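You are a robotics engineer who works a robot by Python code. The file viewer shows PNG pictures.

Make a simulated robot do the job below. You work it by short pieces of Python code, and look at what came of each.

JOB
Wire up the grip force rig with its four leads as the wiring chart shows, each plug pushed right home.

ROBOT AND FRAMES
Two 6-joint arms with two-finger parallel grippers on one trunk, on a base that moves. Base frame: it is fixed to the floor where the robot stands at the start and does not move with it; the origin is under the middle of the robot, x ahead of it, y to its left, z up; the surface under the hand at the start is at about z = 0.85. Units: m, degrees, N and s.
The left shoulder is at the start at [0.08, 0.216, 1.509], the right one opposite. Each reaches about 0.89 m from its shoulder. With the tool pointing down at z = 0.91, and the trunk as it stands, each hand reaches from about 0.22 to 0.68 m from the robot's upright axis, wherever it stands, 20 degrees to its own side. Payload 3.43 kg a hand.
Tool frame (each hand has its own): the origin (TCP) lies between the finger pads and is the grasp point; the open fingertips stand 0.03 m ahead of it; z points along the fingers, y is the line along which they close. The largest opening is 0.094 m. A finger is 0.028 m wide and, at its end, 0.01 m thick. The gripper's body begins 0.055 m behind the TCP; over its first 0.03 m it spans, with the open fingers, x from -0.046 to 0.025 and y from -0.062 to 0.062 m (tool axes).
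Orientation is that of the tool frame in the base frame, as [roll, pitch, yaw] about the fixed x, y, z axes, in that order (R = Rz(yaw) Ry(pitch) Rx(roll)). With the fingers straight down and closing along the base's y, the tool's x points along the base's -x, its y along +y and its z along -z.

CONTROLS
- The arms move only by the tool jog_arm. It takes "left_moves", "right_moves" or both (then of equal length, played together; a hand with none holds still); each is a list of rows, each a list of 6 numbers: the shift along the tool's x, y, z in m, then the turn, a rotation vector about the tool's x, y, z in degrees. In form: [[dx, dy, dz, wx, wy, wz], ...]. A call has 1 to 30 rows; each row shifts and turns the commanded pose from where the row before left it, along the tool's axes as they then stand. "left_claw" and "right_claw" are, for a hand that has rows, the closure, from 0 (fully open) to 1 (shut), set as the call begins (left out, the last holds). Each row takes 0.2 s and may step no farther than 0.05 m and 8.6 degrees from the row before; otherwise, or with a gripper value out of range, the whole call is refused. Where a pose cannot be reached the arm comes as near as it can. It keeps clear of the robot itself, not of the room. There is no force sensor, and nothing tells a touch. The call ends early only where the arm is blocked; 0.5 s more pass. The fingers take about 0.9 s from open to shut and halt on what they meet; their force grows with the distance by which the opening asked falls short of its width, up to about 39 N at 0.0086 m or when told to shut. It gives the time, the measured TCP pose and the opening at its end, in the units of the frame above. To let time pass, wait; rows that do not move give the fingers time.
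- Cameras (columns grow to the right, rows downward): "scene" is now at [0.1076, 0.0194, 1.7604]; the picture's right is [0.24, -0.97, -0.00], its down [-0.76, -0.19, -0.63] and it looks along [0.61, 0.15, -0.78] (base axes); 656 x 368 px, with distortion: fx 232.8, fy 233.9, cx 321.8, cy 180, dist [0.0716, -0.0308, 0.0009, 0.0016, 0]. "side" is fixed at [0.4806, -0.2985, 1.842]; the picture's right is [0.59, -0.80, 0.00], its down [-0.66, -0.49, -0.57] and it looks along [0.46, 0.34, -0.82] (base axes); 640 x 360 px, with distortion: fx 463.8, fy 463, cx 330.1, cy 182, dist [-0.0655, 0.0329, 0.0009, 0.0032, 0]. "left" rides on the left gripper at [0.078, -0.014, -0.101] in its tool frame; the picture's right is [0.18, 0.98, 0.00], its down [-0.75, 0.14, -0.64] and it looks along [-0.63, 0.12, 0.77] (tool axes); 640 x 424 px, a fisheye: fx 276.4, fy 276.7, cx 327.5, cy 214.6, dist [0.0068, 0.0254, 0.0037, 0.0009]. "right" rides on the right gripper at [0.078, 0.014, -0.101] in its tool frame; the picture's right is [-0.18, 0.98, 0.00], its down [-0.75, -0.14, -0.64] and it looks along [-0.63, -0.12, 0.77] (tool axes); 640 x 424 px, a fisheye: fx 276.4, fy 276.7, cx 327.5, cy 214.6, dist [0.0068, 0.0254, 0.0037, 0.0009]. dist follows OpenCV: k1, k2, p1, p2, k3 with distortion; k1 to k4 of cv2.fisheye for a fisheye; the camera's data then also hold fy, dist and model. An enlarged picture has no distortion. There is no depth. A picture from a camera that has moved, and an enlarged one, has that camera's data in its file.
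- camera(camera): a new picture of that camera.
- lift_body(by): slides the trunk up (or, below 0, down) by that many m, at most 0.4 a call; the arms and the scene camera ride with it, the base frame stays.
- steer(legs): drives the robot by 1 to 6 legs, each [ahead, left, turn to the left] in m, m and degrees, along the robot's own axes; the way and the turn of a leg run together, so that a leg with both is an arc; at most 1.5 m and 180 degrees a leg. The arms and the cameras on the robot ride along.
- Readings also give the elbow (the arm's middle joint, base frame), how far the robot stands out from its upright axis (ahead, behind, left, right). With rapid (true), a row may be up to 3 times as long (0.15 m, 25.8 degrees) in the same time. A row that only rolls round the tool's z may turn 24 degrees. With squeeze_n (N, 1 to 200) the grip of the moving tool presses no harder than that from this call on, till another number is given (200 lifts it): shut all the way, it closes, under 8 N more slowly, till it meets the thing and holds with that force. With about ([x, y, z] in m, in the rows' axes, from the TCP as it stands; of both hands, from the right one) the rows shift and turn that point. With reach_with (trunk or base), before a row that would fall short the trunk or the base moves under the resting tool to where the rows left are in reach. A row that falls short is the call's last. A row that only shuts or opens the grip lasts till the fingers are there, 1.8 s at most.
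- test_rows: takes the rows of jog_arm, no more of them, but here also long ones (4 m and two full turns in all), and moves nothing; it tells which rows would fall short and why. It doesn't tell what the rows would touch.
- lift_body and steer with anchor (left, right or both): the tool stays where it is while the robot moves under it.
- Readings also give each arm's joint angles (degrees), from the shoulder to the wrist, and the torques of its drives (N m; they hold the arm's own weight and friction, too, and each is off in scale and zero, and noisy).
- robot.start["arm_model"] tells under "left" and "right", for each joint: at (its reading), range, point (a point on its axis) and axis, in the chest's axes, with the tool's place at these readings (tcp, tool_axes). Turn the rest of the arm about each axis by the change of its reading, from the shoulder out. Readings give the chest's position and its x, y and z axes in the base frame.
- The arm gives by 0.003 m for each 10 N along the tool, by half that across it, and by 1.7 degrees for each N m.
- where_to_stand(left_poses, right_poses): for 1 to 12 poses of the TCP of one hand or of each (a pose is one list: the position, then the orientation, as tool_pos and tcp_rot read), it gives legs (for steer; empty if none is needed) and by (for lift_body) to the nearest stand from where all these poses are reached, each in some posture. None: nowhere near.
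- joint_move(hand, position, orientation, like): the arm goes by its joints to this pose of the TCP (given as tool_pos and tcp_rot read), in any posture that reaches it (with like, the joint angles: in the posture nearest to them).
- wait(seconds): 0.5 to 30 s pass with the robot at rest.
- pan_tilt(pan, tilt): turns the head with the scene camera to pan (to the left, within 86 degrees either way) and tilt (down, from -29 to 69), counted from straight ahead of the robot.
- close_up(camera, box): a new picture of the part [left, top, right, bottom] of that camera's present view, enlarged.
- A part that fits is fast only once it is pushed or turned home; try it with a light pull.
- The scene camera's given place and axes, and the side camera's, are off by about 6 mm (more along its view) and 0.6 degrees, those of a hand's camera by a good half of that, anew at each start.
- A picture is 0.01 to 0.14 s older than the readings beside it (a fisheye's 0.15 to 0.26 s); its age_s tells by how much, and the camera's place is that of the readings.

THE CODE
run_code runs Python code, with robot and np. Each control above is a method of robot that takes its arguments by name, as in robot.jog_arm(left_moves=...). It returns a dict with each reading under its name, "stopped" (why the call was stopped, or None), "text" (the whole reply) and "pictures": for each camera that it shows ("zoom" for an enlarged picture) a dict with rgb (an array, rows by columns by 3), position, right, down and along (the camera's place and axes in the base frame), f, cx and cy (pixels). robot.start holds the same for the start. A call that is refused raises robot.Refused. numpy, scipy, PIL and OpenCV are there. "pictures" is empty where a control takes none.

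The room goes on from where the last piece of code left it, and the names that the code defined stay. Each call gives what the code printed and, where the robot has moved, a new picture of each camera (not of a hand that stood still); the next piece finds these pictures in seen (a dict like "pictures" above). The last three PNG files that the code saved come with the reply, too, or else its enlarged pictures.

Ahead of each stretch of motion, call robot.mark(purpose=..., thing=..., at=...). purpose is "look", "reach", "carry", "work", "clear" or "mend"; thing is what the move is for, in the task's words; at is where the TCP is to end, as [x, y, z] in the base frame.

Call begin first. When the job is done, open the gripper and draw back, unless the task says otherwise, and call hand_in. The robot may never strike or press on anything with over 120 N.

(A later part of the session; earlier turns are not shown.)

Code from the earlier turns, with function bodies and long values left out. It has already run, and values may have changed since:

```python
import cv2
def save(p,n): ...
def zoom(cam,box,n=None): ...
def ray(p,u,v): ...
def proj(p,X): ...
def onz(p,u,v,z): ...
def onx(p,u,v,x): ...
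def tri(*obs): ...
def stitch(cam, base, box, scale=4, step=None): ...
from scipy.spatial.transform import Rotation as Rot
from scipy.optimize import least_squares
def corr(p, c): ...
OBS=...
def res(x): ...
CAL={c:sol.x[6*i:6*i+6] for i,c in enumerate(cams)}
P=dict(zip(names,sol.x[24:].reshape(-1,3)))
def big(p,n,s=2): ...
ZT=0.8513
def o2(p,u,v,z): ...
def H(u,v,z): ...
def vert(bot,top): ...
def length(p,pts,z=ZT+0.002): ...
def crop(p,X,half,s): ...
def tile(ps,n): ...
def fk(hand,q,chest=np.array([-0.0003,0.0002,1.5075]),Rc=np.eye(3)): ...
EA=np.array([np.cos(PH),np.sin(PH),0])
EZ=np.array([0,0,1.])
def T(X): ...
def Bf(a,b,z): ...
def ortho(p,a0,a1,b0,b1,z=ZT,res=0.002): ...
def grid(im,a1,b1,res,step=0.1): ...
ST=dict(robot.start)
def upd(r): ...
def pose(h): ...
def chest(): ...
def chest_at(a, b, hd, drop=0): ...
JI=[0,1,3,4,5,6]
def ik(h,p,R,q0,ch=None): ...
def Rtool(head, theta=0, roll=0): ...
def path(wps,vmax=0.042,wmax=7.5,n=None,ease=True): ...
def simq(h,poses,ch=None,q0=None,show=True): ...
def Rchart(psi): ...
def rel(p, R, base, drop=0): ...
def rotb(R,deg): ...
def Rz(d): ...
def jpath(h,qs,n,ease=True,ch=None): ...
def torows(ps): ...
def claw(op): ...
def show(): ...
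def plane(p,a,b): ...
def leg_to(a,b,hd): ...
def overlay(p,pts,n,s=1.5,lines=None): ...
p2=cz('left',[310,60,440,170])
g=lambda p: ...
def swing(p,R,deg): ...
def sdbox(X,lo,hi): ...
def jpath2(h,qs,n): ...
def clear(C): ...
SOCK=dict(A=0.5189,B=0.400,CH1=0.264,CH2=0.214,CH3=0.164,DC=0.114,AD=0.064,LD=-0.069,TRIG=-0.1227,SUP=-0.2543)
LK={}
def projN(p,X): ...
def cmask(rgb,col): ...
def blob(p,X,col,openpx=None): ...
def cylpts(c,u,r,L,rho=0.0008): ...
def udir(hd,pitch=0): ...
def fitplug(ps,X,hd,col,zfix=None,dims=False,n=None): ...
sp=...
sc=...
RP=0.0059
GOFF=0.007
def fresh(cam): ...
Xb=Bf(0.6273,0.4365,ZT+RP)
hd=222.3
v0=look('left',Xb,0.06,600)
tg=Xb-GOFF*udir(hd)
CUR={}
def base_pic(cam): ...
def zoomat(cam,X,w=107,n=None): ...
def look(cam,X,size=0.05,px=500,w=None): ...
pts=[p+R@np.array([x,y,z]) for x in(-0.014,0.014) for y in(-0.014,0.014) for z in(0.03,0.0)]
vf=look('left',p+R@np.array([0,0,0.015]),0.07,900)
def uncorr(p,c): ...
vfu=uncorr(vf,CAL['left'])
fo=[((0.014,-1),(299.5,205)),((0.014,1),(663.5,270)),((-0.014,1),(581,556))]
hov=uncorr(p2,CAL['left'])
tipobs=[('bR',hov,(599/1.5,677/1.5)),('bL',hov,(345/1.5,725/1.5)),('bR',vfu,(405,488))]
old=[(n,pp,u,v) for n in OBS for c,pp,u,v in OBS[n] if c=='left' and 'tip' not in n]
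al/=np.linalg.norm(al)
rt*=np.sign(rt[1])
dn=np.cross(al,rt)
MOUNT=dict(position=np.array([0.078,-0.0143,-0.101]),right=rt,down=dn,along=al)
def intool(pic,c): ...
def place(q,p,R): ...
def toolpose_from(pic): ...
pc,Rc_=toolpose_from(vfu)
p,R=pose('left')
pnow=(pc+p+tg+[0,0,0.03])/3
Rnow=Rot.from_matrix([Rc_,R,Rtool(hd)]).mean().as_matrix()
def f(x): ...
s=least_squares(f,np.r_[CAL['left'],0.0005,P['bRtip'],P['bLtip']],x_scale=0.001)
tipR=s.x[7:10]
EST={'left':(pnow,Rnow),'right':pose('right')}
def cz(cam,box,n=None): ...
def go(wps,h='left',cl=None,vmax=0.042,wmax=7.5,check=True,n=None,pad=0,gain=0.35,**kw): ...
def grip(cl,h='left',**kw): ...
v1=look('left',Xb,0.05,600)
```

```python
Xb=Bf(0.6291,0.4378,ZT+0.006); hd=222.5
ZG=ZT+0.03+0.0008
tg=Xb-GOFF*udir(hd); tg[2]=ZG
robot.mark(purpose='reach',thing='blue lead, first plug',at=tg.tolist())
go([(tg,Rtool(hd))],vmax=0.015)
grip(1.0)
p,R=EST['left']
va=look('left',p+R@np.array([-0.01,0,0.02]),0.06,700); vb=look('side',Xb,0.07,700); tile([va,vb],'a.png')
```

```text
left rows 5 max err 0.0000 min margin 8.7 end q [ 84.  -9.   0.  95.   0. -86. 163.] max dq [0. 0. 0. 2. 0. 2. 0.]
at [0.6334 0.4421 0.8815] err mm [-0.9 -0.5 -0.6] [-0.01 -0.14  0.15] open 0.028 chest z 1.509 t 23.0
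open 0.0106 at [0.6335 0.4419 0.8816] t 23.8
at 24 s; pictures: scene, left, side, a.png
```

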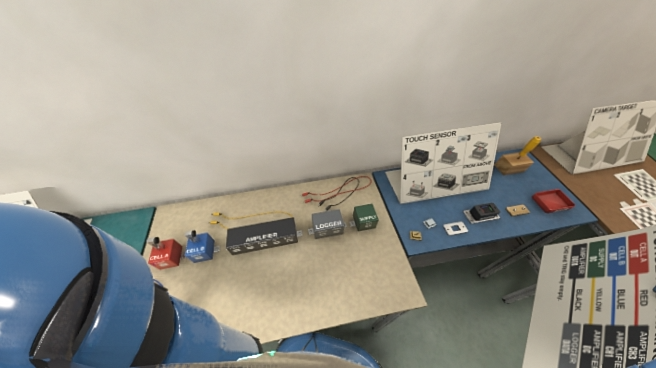

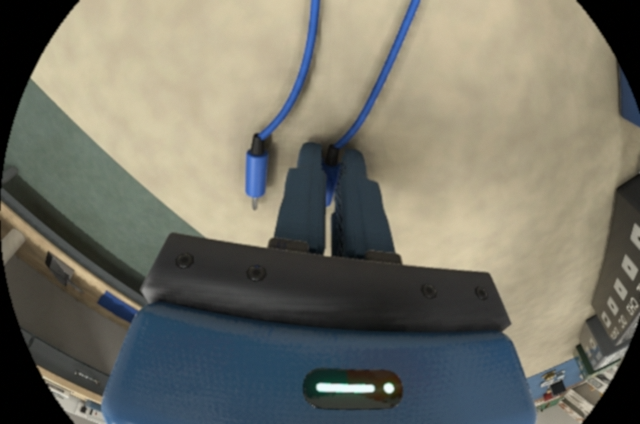

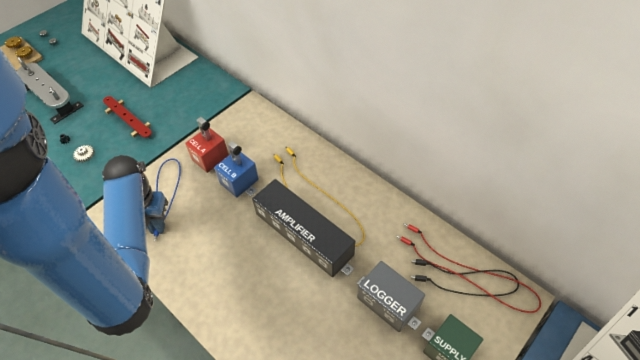

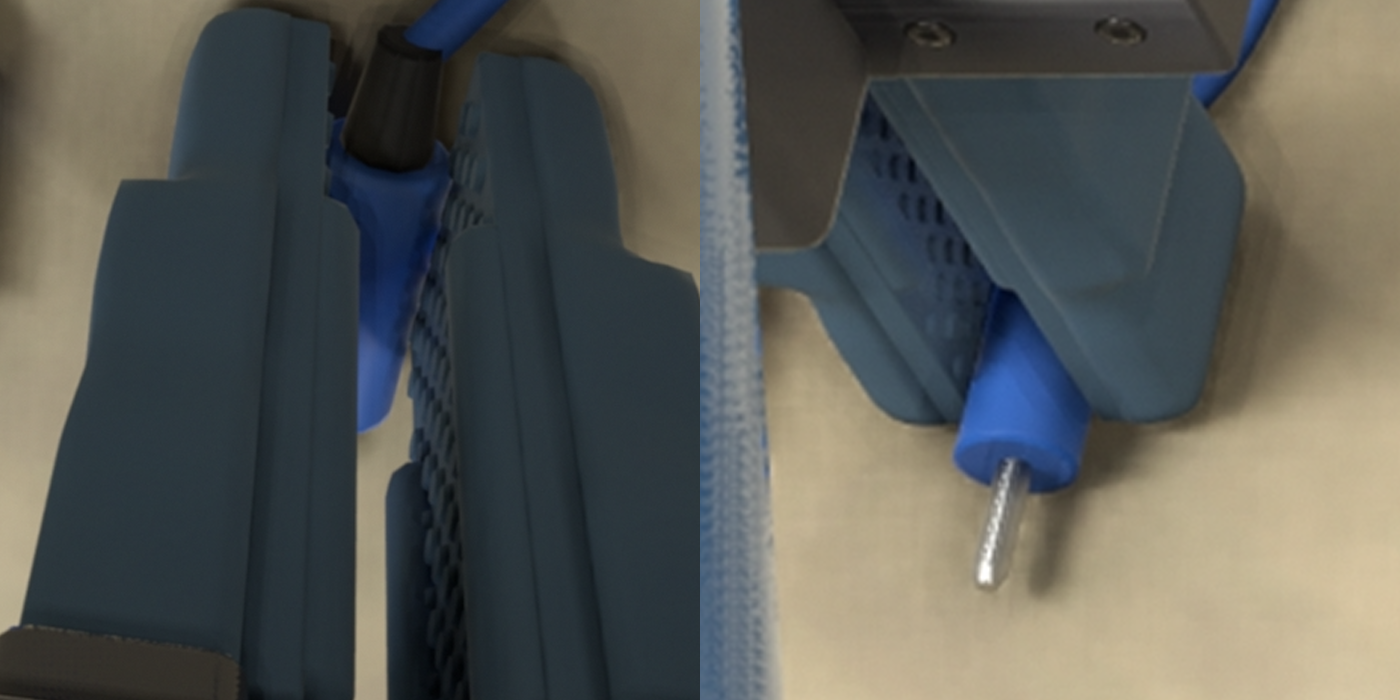

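```python
INH=va
p,R=EST['left']; zpick=p[2]; print('zpick',zpick)
ZS=0.8913; AF=0.8265
ZI=ZG+(ZS-ZT-0.006)
robot.mark(purpose='carry',thing='blue lead to CELL B OUT',at=Bf(AF-0.020,0.3995,ZI).tolist())
wp=[(p+[0,0,0.04],Rtool(212)),(Bf(0.655,0.445,0.965),Rtool(165)),(Bf(0.69,0.45,0.97),Rtool(105)),(Bf(0.73,0.448,0.955),Rtool(45)),(Bf(0.775,0.438,ZI+0.003),Rtool(0))]
rows,ps=path([EST['left']]+wp,wmax=8.2); print(len(rows))
go(wp,wmax=8.2)
p,R=EST['left']
va=look('left',p+R@np.array([-0.01,0,0.02]),0.06,700); tile([INH,va],'a.png')
vw=look('left',Bf(AF,0.40,ZS),0.12,900); overlay(vw,[Bf(AF,0.3995,ZS),Bf(AF,0.3995,ZT)],'b.png',1)
```

```text
zpick 0.88189
30
left rows 30 max err 0.0000 min margin 8.7 end q [ 65.   4.   0.  88.   0. -92. -40.] max dq [1. 1. 0. 5. 0. 4. 8.]
at [0.7757 0.4376 0.9184] err mm [ 0.7 -0.4 -0.7] [ 0.1  -0.1  -0.05] open 0.0107 chest z 1.509 t 30.3
at 30 s; pictures: scene, left, side, a.png, b.png
```

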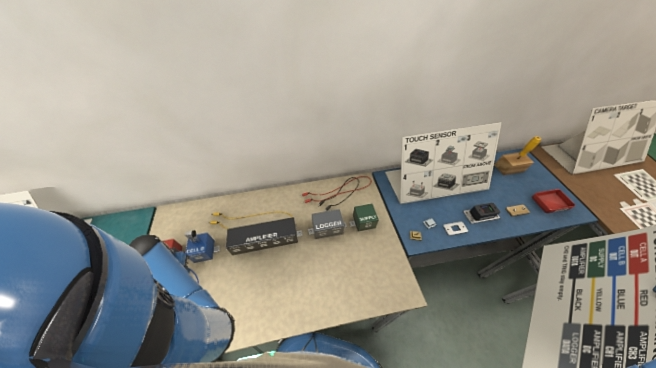

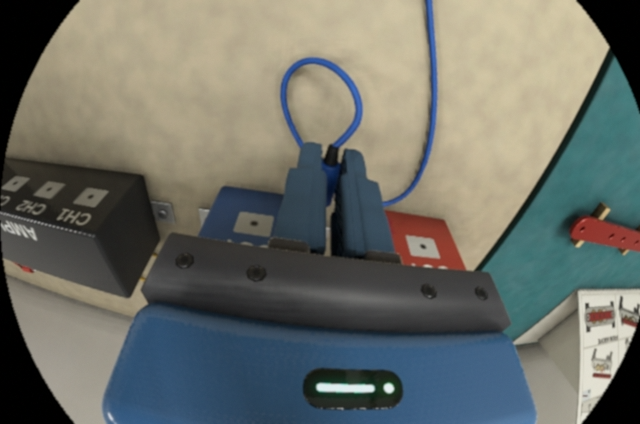

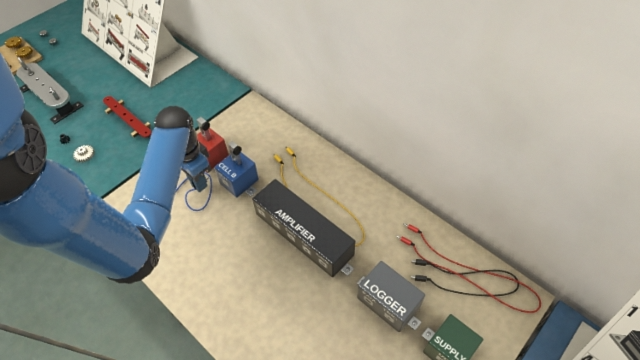

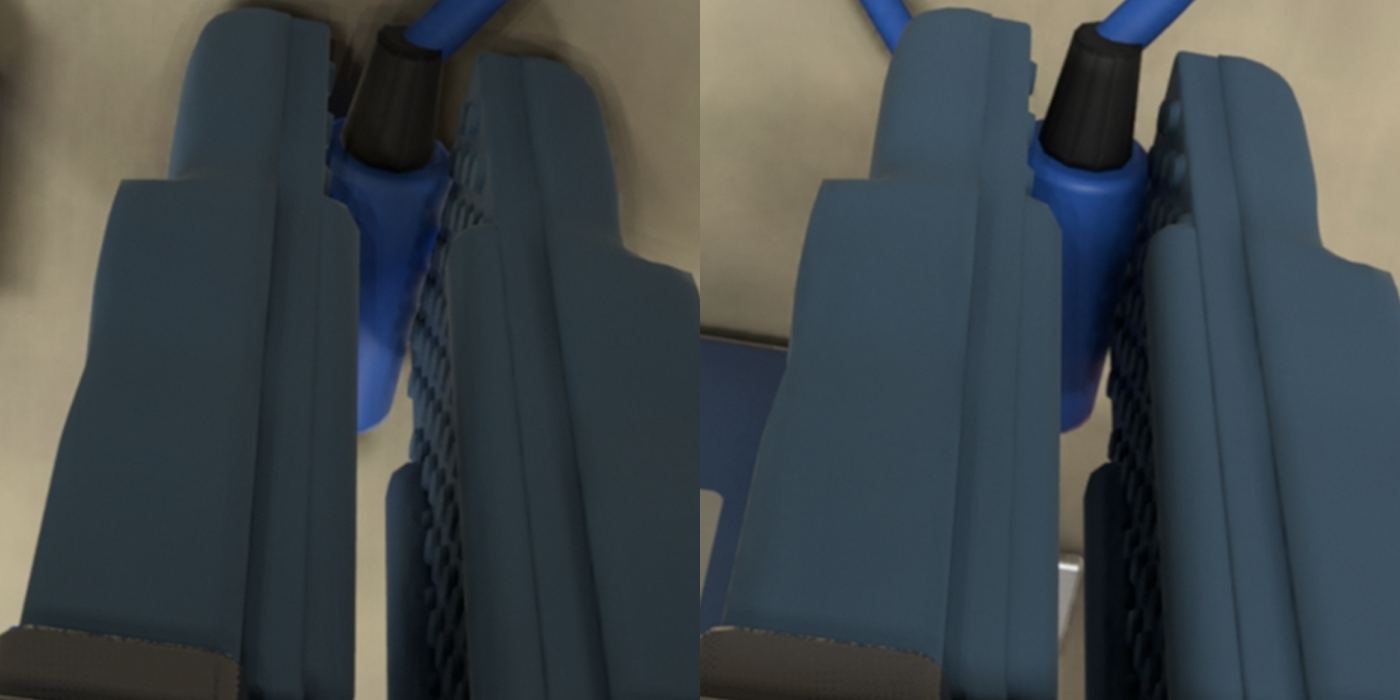

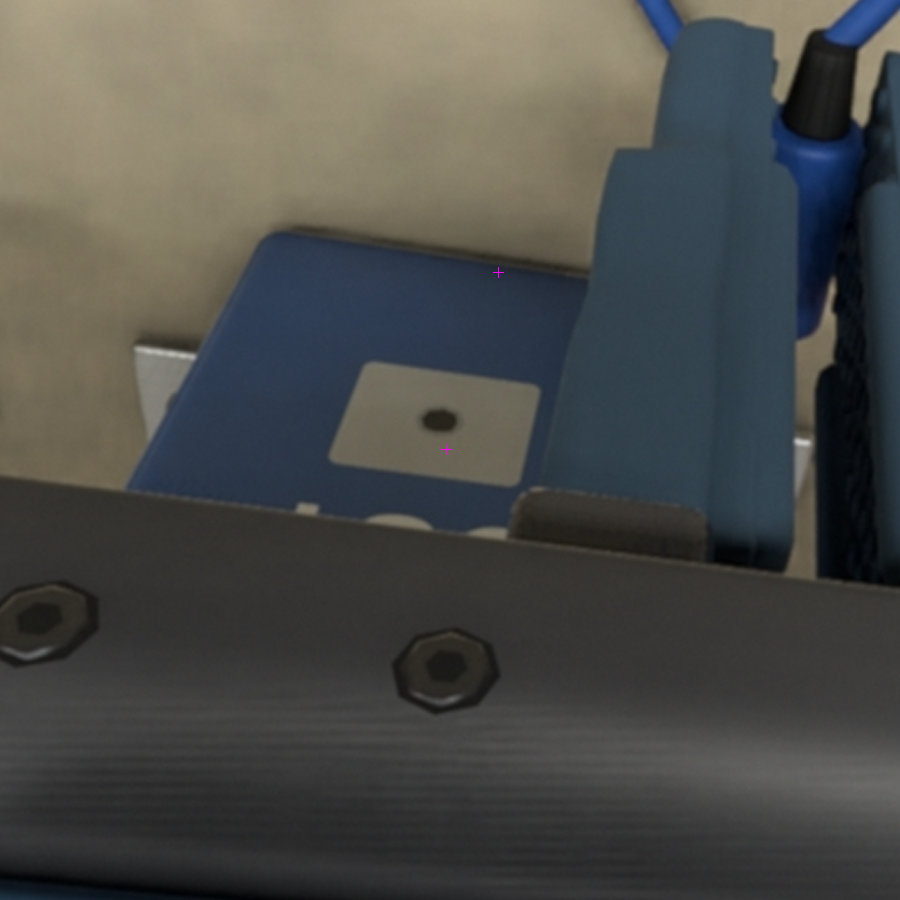

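```python
def hole(p,uv,rad):
    g=cv2.GaussianBlur(p['rgb'].astype(np.float32).mean(2),(0,0),1.0); u,v=map(int,np.round(uv)); r=int(rad)
    y0,x0=max(0,v-r),max(0,u-r); w=g[y0:v+r,x0:u+r]
    hi=np.percentile(w,90); pl=(w>0.72*hi).astype(np.uint8)
    n,lab,st,cen=cv2.connectedComponentsWithStats(1-pl,connectivity=4)
    c=[(np.linalg.norm(cen[i]-[u-x0,v-y0]),i) for i in range(1,n) if st[i,0]>0 and st[i,1]>0 and st[i,0]+st[i,2]<w.shape[1] and st[i,1]+st[i,3]<w.shape[0] and st[i,4]>40]
    i=min(c)[1]; return cen[i]+[x0,y0]
HV={}
ims=[]
for k in('A','B','CH1','CH2','CH3'):
    p=look('left',Bf(AF,SOCK[k],0.887),0.05,300); 
    try: uv=hole(p,(150,150),70); HV[k]=(p,uv)
    except Exception as e: uv=(0,0); print(k,'no')
    im=p['rgb'].copy(); cv2.drawMarker(im,tuple(map(int,np.round(uv))),(255,0,255),cv2.MARKER_CROSS,8,1); ims.append(dict(rgb=im))
tile(ims,'a.png')
for k,(p,uv) in HV.items():
    us=hole(LK['side',k],sp[k],45); uc=hole(LK['scene',k],sc[k],45)
    X,e=tri((p,*uv),(LK['side',k],*us)); print(k,T(X),e,'hand on z.887',T(onz(p,*uv,0.887)),'side',T(onz(LK['side',k],*us,0.887)),'scene',T(onz(LK['scene',k],*uc,0.887)))
p,R=EST['left']
tip=p+R@np.array([-0.034,0,0.0246]); vs=look('side',tip,0.08,800); overlay(vs,[tip,p+R@np.array([-0.020,0,0.0246]),p+R@np.array([-0.014,-0.0153,0.03])],'b.png',1)
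```

```text
A [0.826  0.5193 0.8885] [0.0018, 0.0018] hand on z.887 [0.826  0.5182 0.887 ] side [0.827  0.5228 0.887 ] scene [0.8305 0.5208 0.887 ]
B [0.8247 0.3989 0.8899] [0.0016, 0.0016] hand on z.887 [0.8256 0.3978 0.887 ] side [0.827  0.4023 0.887 ] scene [0.8303 0.4005 0.887 ]
CH1 [0.825  0.2651 0.889 ] [0.0015, 0.0015] hand on z.887 [0.825 0.263 0.887] side [0.8271 0.267  0.887 ] scene [0.8303 0.2651 0.887 ]
CH2 [0.825  0.2152 0.8886] [0.0015, 0.0015] hand on z.887 [0.8245 0.2133 0.887 ] side [0.827  0.2167 0.887 ] scene [0.83   0.2149 0.887 ]
CH3 [0.8251 0.1654 0.8883] [0.0016, 0.0016] hand on z.887 [0.8244 0.1637 0.887 ] side [0.8272 0.1666 0.887 ] scene [0.8301 0.1648 0.887 ]
at 30 s; pictures: a.png, b.png
```

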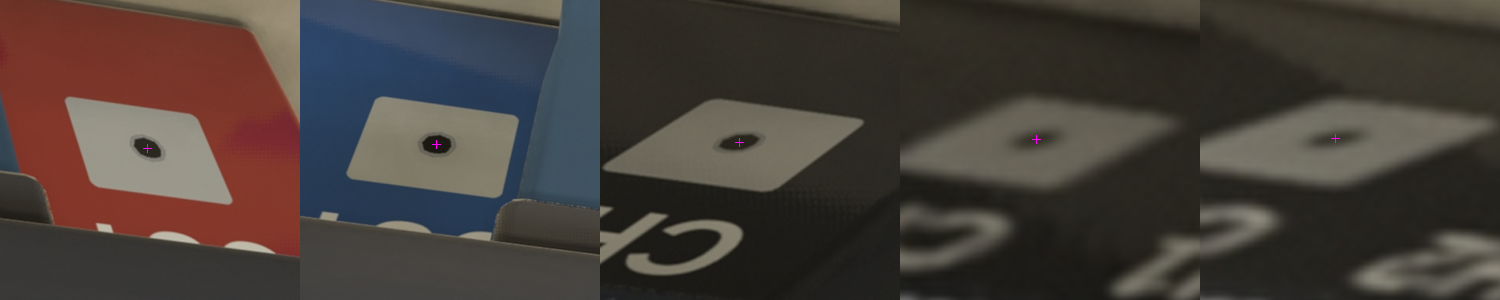

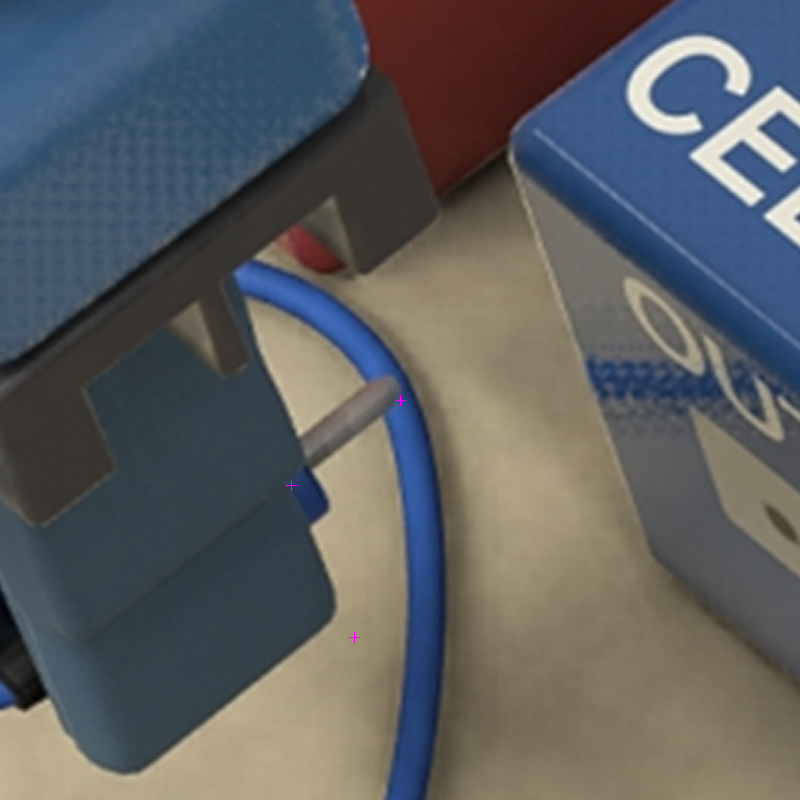

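```python
ZS=0.8885
XB=onz(HV['B'][0],*HV['B'][1],ZS); print(T(XB))
PIN=np.array([-0.034,0,0.0246])
R0_=Rtool(0)
tg=XB-0.005*EA-R0_@PIN
robot.mark(purpose='carry',thing='blue lead to CELL B OUT',at=tg.tolist())
go([(tg,R0_)],vmax=0.018)
p,R=EST['left']
vs=look('side',XB-0.008*EA,0.05,800); overlay(vs,[p+R@PIN,XB],'a.png',1)
vw=look('left',XB,0.1,800); overlay(vw,[XB],'b.png',1)
```

```text
[0.8242 0.3981 0.8885]
left rows 5 max err 0.0000 min margin 23.1 end q [ 59.   1.   0.  90.   0. -91. -34.] max dq [2. 1. 0. 1. 0. 0. 2.]
at [0.7857 0.3988 0.9133] err mm [0.5 0.8 0.2] [ 0.1  -0.1   0.05] open 0.0107 chest z 1.509 t 31.7
at 32 s; pictures: scene, left, side, a.png, b.png
```

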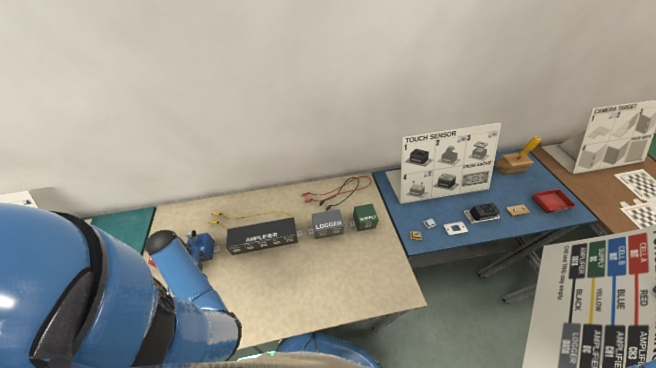

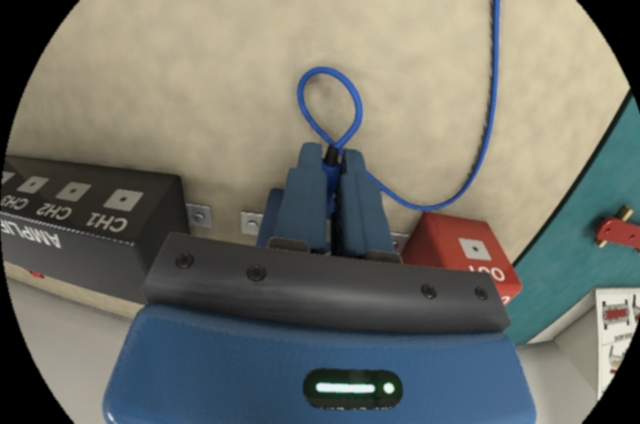

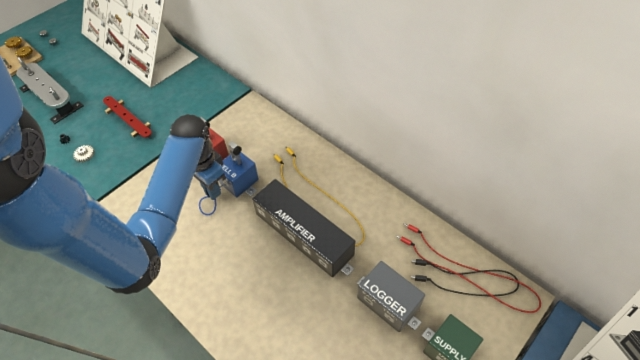

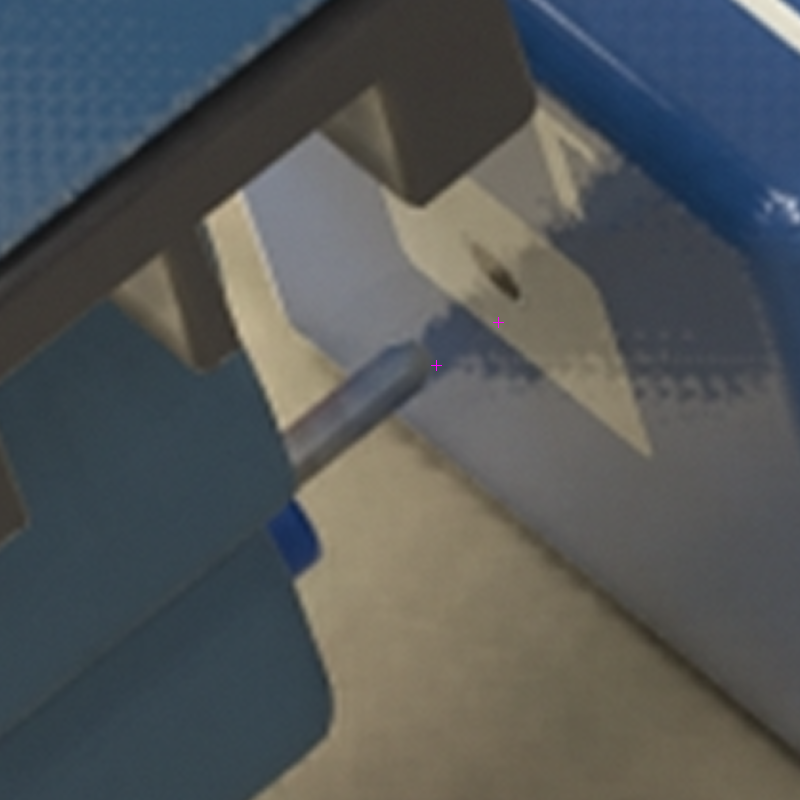

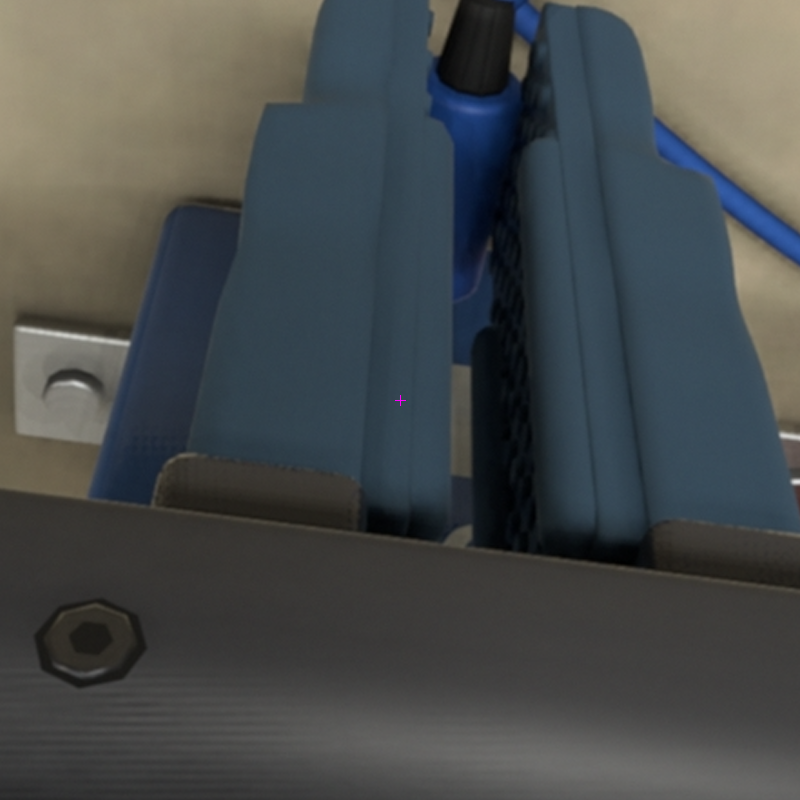

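```python
SK={k:onz(p_,*uv,ZS) for k,(p_,uv) in HV.items()}
for k in SK: print(k,T(SK[k]))
def sockets(keys,size=0.05,n=None):
    out={}; ims=[]
    for k in keys:
        X=SK.get(k,Bf(0.8242,SOCK[k],ZS)); p=look('left',X,size,400)
        try: uv=hole(p,(200,200),95 if k not in('AD','LD') else 130); out[k]=(p,uv)
        except Exception as e: uv=(0,0); print(k,'not seen')
        im=p['rgb'].copy(); cv2.drawMarker(im,tuple(map(int,np.round(uv))),(255,0,255),cv2.MARKER_CROSS,8,1); cv2.putText(im,k,(3,15),0,0.5,(255,255,0),1); ims.append(dict(rgb=im))
    if n: tile(ims,n)
    return out
H2=sockets(['A','CH1','CH2'],n='a.png')
for k,(p_,uv) in H2.items(): print(k,T(onz(p_,*uv,ZS)),(T(onz(p_,*uv,ZS)-SK[k])*1000).round(2))
p,R=EST['left']; print(T(p+R@PIN),T(XB))
```

```text
A [0.8246 0.5171 0.8885]
B [0.8242 0.3981 0.8885]
CH1 [0.8236 0.2648 0.8885]
CH2 [0.8231 0.2157 0.8885]
CH3 [0.823  0.1666 0.8885]
A [0.8254 0.5175 0.8885] [0.81 0.41 0.  ]
CH1 [0.8256 0.2642 0.8885] [ 2.01 -0.63  0.  ]
CH2 [0.8256 0.2147 0.8885] [ 2.48 -0.95  0.  ]
[0.8194 0.3984 0.8886] [0.8242 0.3981 0.8885]
at 32 s; pictures: a.png
```

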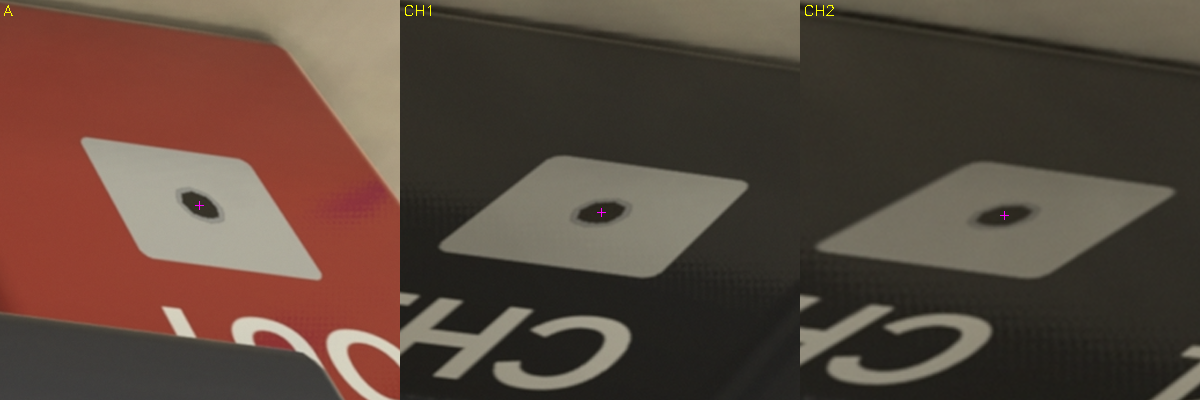

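```python
def nudge(steps,h='left',cl=None,**kw):
    # steps: list of base-frame displacements; pure translation
    p,R=EST[h]; rows=[list(R.T@np.array(s,float))+[0,0,0] for s in steps]
    a={h+'_moves':rows}
    if cl is not None: a[h+'_claw']=cl
    r=upd(robot.jog_arm(**a,**kw)); pt=p+np.sum(steps,0); EST[h]=(pt,R); pm,Rm=pose(h)
    print('at',T(pm),'err mm',(T(pm-pt)*1000).round(1),np.degrees(T(Rot.from_matrix(Rm@R.T).as_rotvec())).round(2),'open',ST[h+'_opening'],'tq',ST[h+'_joint torques'],'t',ST['t'])
    if r.get('stopped'): EST[h]=(pm,Rm)
    return r
print(ST['left_joint torques'])
robot.mark(purpose='work',thing='blue plug into CELL B OUT',at=(EST['left'][0]+0.0215*EA).tolist())
nudge([0.002*EA+0.0008*EZ,0.003*EA,0.004*EA,0.004*EA,0.004*EA,0.003*EA,0.0015*EA])
p,R=EST['left']
vs=look('side',XB-0.008*EA,0.05,700); va=look('left',p+R@np.array([-0.01,0,0.02]),0.06,700); tile([vs,va],'a.png')
```

```text
[0.33, 6.45, 0.41, 5.69, 0.38, -0.09, 0.32]
at [0.8018 0.3989 0.9168] err mm [-5.   0.5  2.8] [0.16 0.44 0.23] open 0.0107 tq [-2.45, 9.74, 0.4, 6.83, 2.64, 1.71, 0.15] t 33.5
at 34 s; pictures: scene, left, side, a.png
```

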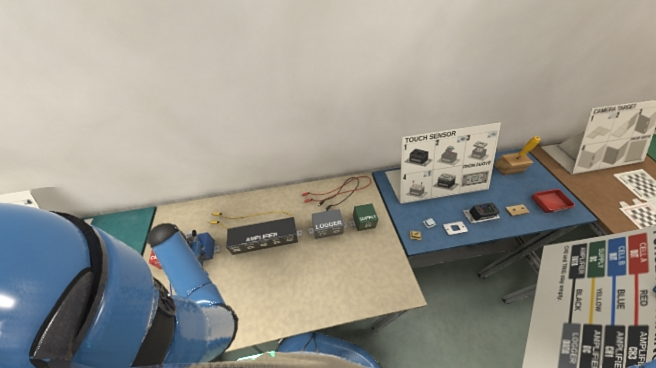

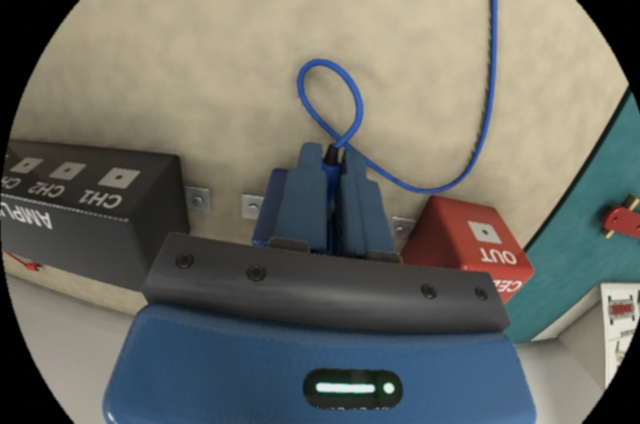

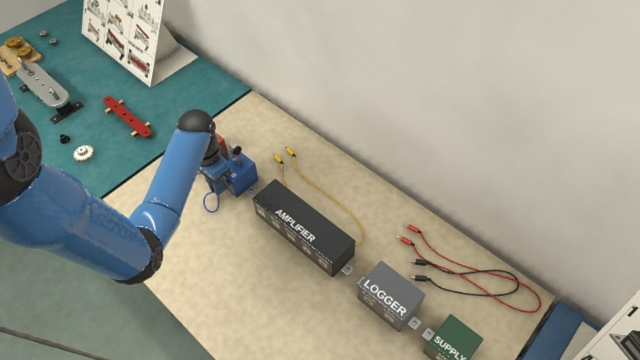

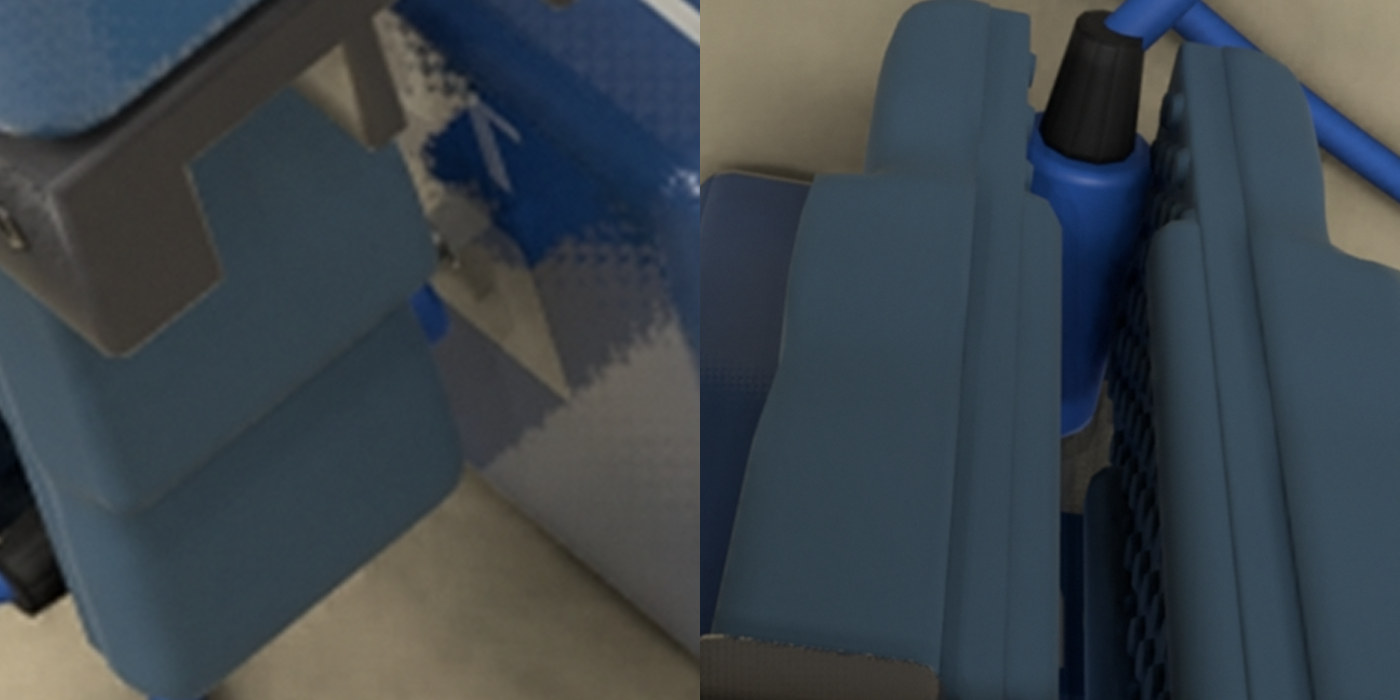

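```python
def jac(h,q,off):
    c,Rc=chest(); _,t0,R0=fk(h,q,c,Rc); x0=t0+R0@off; J=[]
    for i in JI:
        qq=np.array(q,float); qq[i]+=0.01; _,t,R=fk(h,qq,c,Rc)
        J.append(np.r_[(t+R@off-x0),Rot.from_matrix(R@R0.T).as_rotvec()]/np.radians(0.01))
    return np.array(J).T
def force(tq0,h='left'):
    J=jac(h,ST[h+'_joint angles'],np.array([-0.02,0,0.0246])); dt=(np.array(ST[h+'_joint torques'])-tq0)[JI]
    w=np.array([0.4,0.7,0.5,0.12,0.12,0.1])
    F=np.linalg.lstsq(J[:3].T/w[:,None],dt/w,rcond=None)[0]
    return T(F).round(1),(dt-J[:3].T@F).round(2)
TQ0=np.array([0.33, 6.45, 0.41, 5.69, 0.38, -0.09, 0.32]); print(force(TQ0))
qc,e,m=ik('left',*EST['left'],ST['left_joint angles']); print(np.round(qc,2),ST['left_joint angles'],np.round(qc-ST['left_joint angles'],2))
print(T(ST['chest position']),ST['chest axes'],ST['robot x, y, heading'])
H3=sockets(['A','CH1','CH2'])
for k,(p_,uv) in H3.items(): print(k,T(onz(p_,*uv,ZS)))
```

```text
(array([11.8, -3.6, -3.2]), array([ 0.88, -0.36,  0.14,  0.13,  0.02, -0.1 ]))
[ 57.42   4.66   0.    86.04  -0.08 -90.77 -32.5 ] [57.6, 4.2, 0.0, 87.0, -0.4, -91.5, -32.5] [-0.18  0.46  0.   -0.96  0.32  0.73  0.  ]
[0.3186 0.0295 1.5089] [[0.8629, -0.5053, 0.002], [0.5053, 0.8629, 0.0012], [-0.0023, -0.0001, 1.0]] [0.3206, -0.0015, -30.4]
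A [0.8304 0.5165 0.8885]
CH1 [0.8294 0.2656 0.8885]
CH2 [0.8292 0.2166 0.8885]
at 34 s; pictures: 164_zoom.png, 165_zoom.png, 166_zoom.png
```

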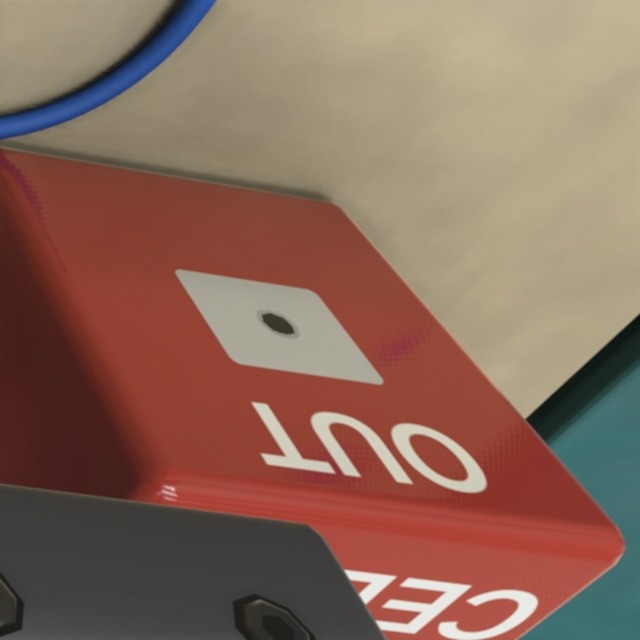

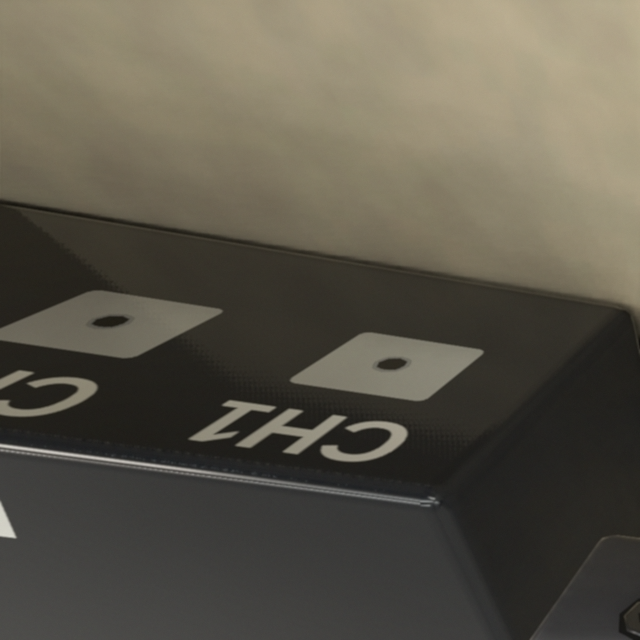

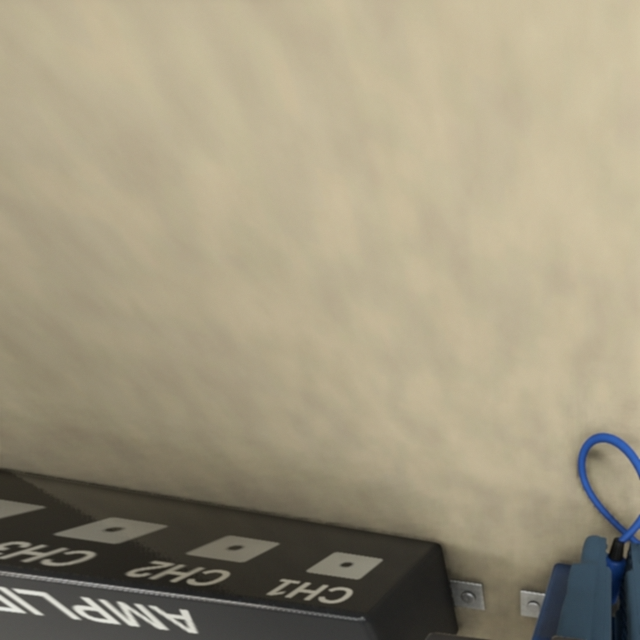

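```python
nudge([0.002*EA-0.001*EZ,0.003*EA-0.0008*EZ]); print(force(TQ0))
p,R=EST['left']
def inhand(): 
    p,R=EST['left']; return look('left',p+R@np.array([-0.01,0,0.02]),0.06,700)
vs=look('side',XB-0.008*EA,0.05,700); va=inhand(); tile([vs,va],'a.png')
H3=sockets(['A','CH1'])
for k,(p_,uv) in H3.items(): print(k,T(onz(p_,*uv,ZS)))
```

```text
at [0.8056 0.3984 0.9167] err mm [-6.2  0.1  4.5] [-0.04  0.13  0.13] open 0.0107 tq [-2.63, 10.68, 0.56, 5.49, 2.46, 2.46, 0.22] t 34.3
(array([14.8, -1.3, -8.8]), array([ 0.57,  0.49, -0.33,  0.08, -0.01, -0.07]))
A [0.8299 0.5145 0.8885]
CH1 [0.8294 0.2672 0.8885]
at 34 s; pictures: scene, left, side, a.png
```

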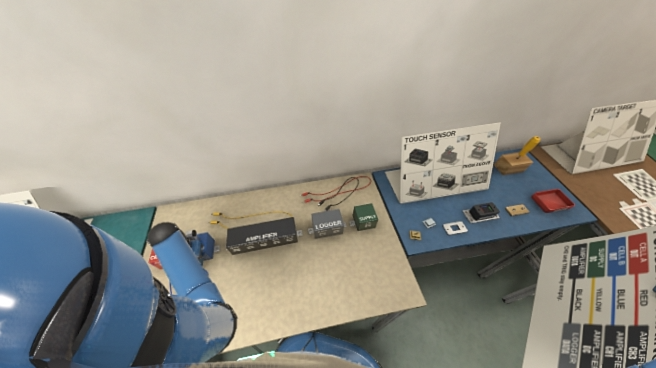

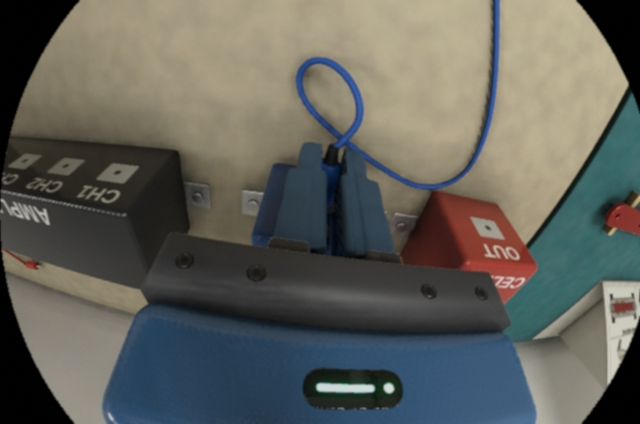

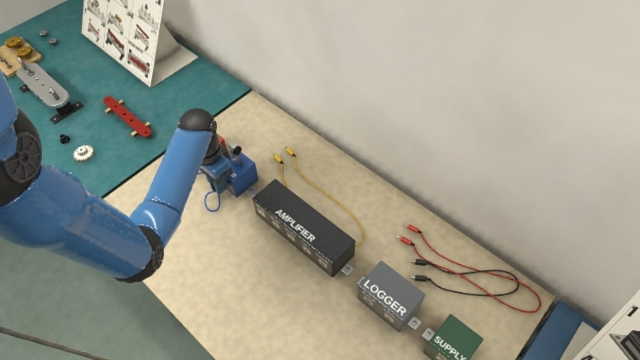

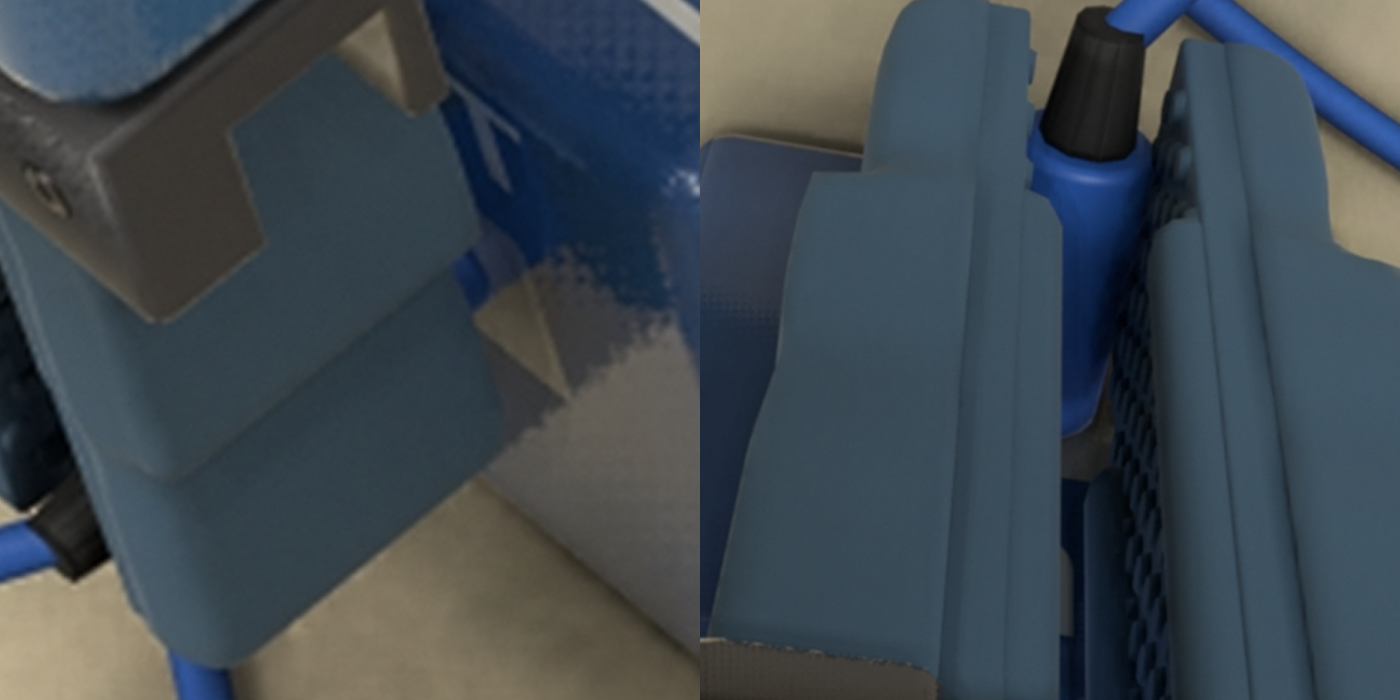

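```python
nudge([0.001*EA+0.002*EZ,0.0015*EA+0.0015*EZ]); print(force(TQ0))
vs2=look('side',XB-0.008*EA,0.05,700); va=inhand(); tile([vs,vs2],'a.png')
```

```text
at [0.8059 0.3983 0.917 ] err mm [-8.4  0.   1.3] [-0.04  1.03  0.23] open 0.0107 tq [-4.52, 13.7, 0.59, 8.2, 3.28, 2.88, 0.2] t 34.9
(array([17.8, -3.7, -2.4]), array([ 0.11,  0.14, -0.09,  0.01, -0.  , -0.04]))
at 35 s; pictures: scene, side, a.png
```

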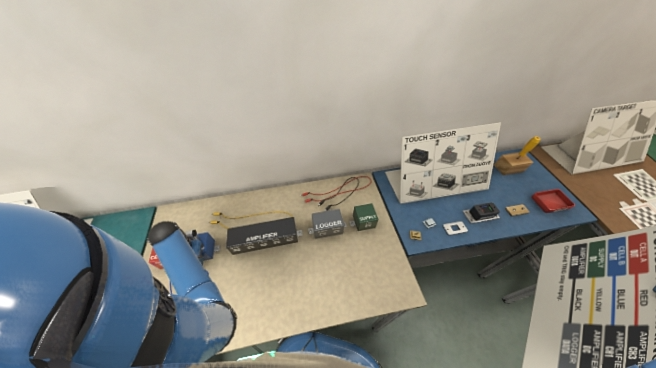

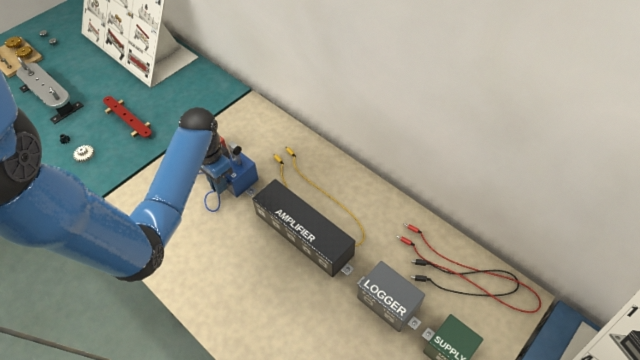

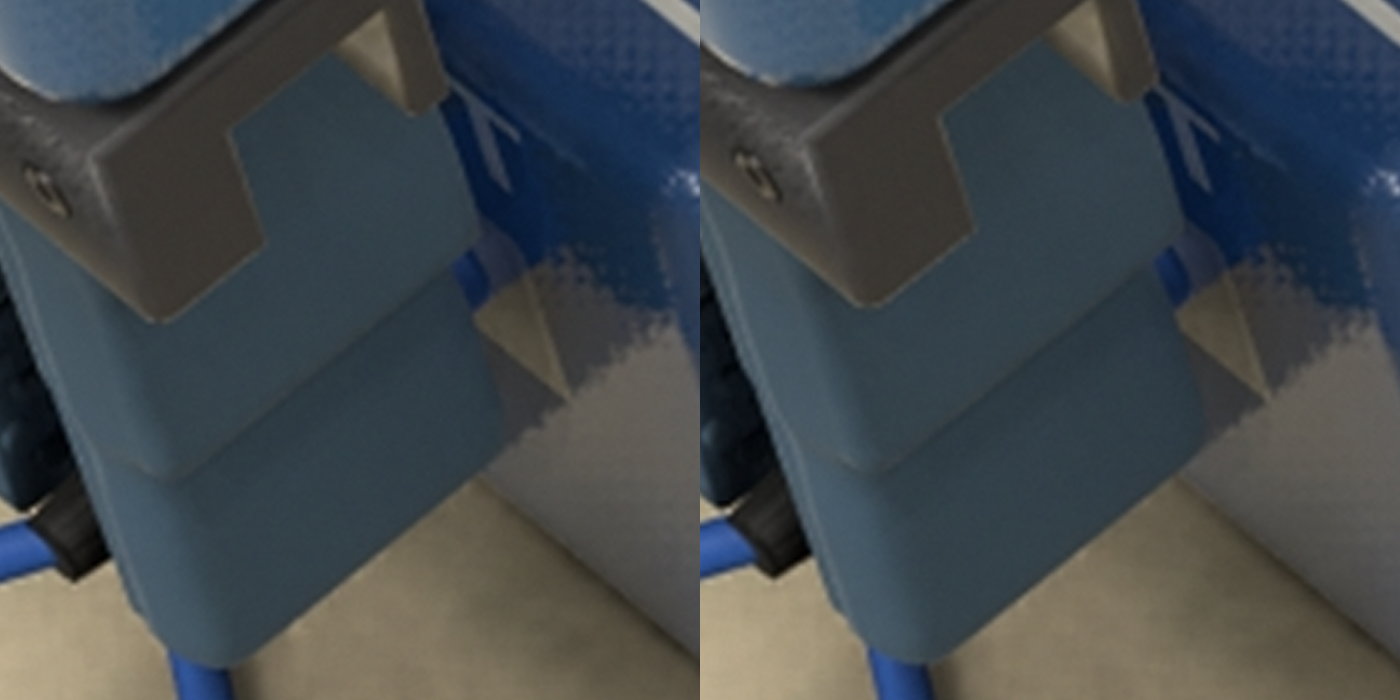

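```python
nudge([-0.005*EA+0.0005*EZ,-0.0035*EA+0.0003*EZ,-0.0015*EA]); print(force(TQ0))
vs3=look('side',XB-0.008*EA,0.05,700); va=inhand(); tile([vs3,va],'a.png')
H4=sockets(['A','CH1','CH2']); P4=(EST['left'],pose('left'))
```

```text
at [0.8056 0.3984 0.9168] err mm [1.3 0.1 0.3] [0.06 0.24 0.23] open 0.0107 tq [0.35, 7.61, 0.66, 6.43, 0.9, 0.01, 0.15] t 35.6
(array([ 1.1, -1.3,  2.3]), array([ 0.71,  0.08, -0.1 ,  0.1 ,  0.01, -0.14]))
at 36 s; pictures: scene, side, a.png
```

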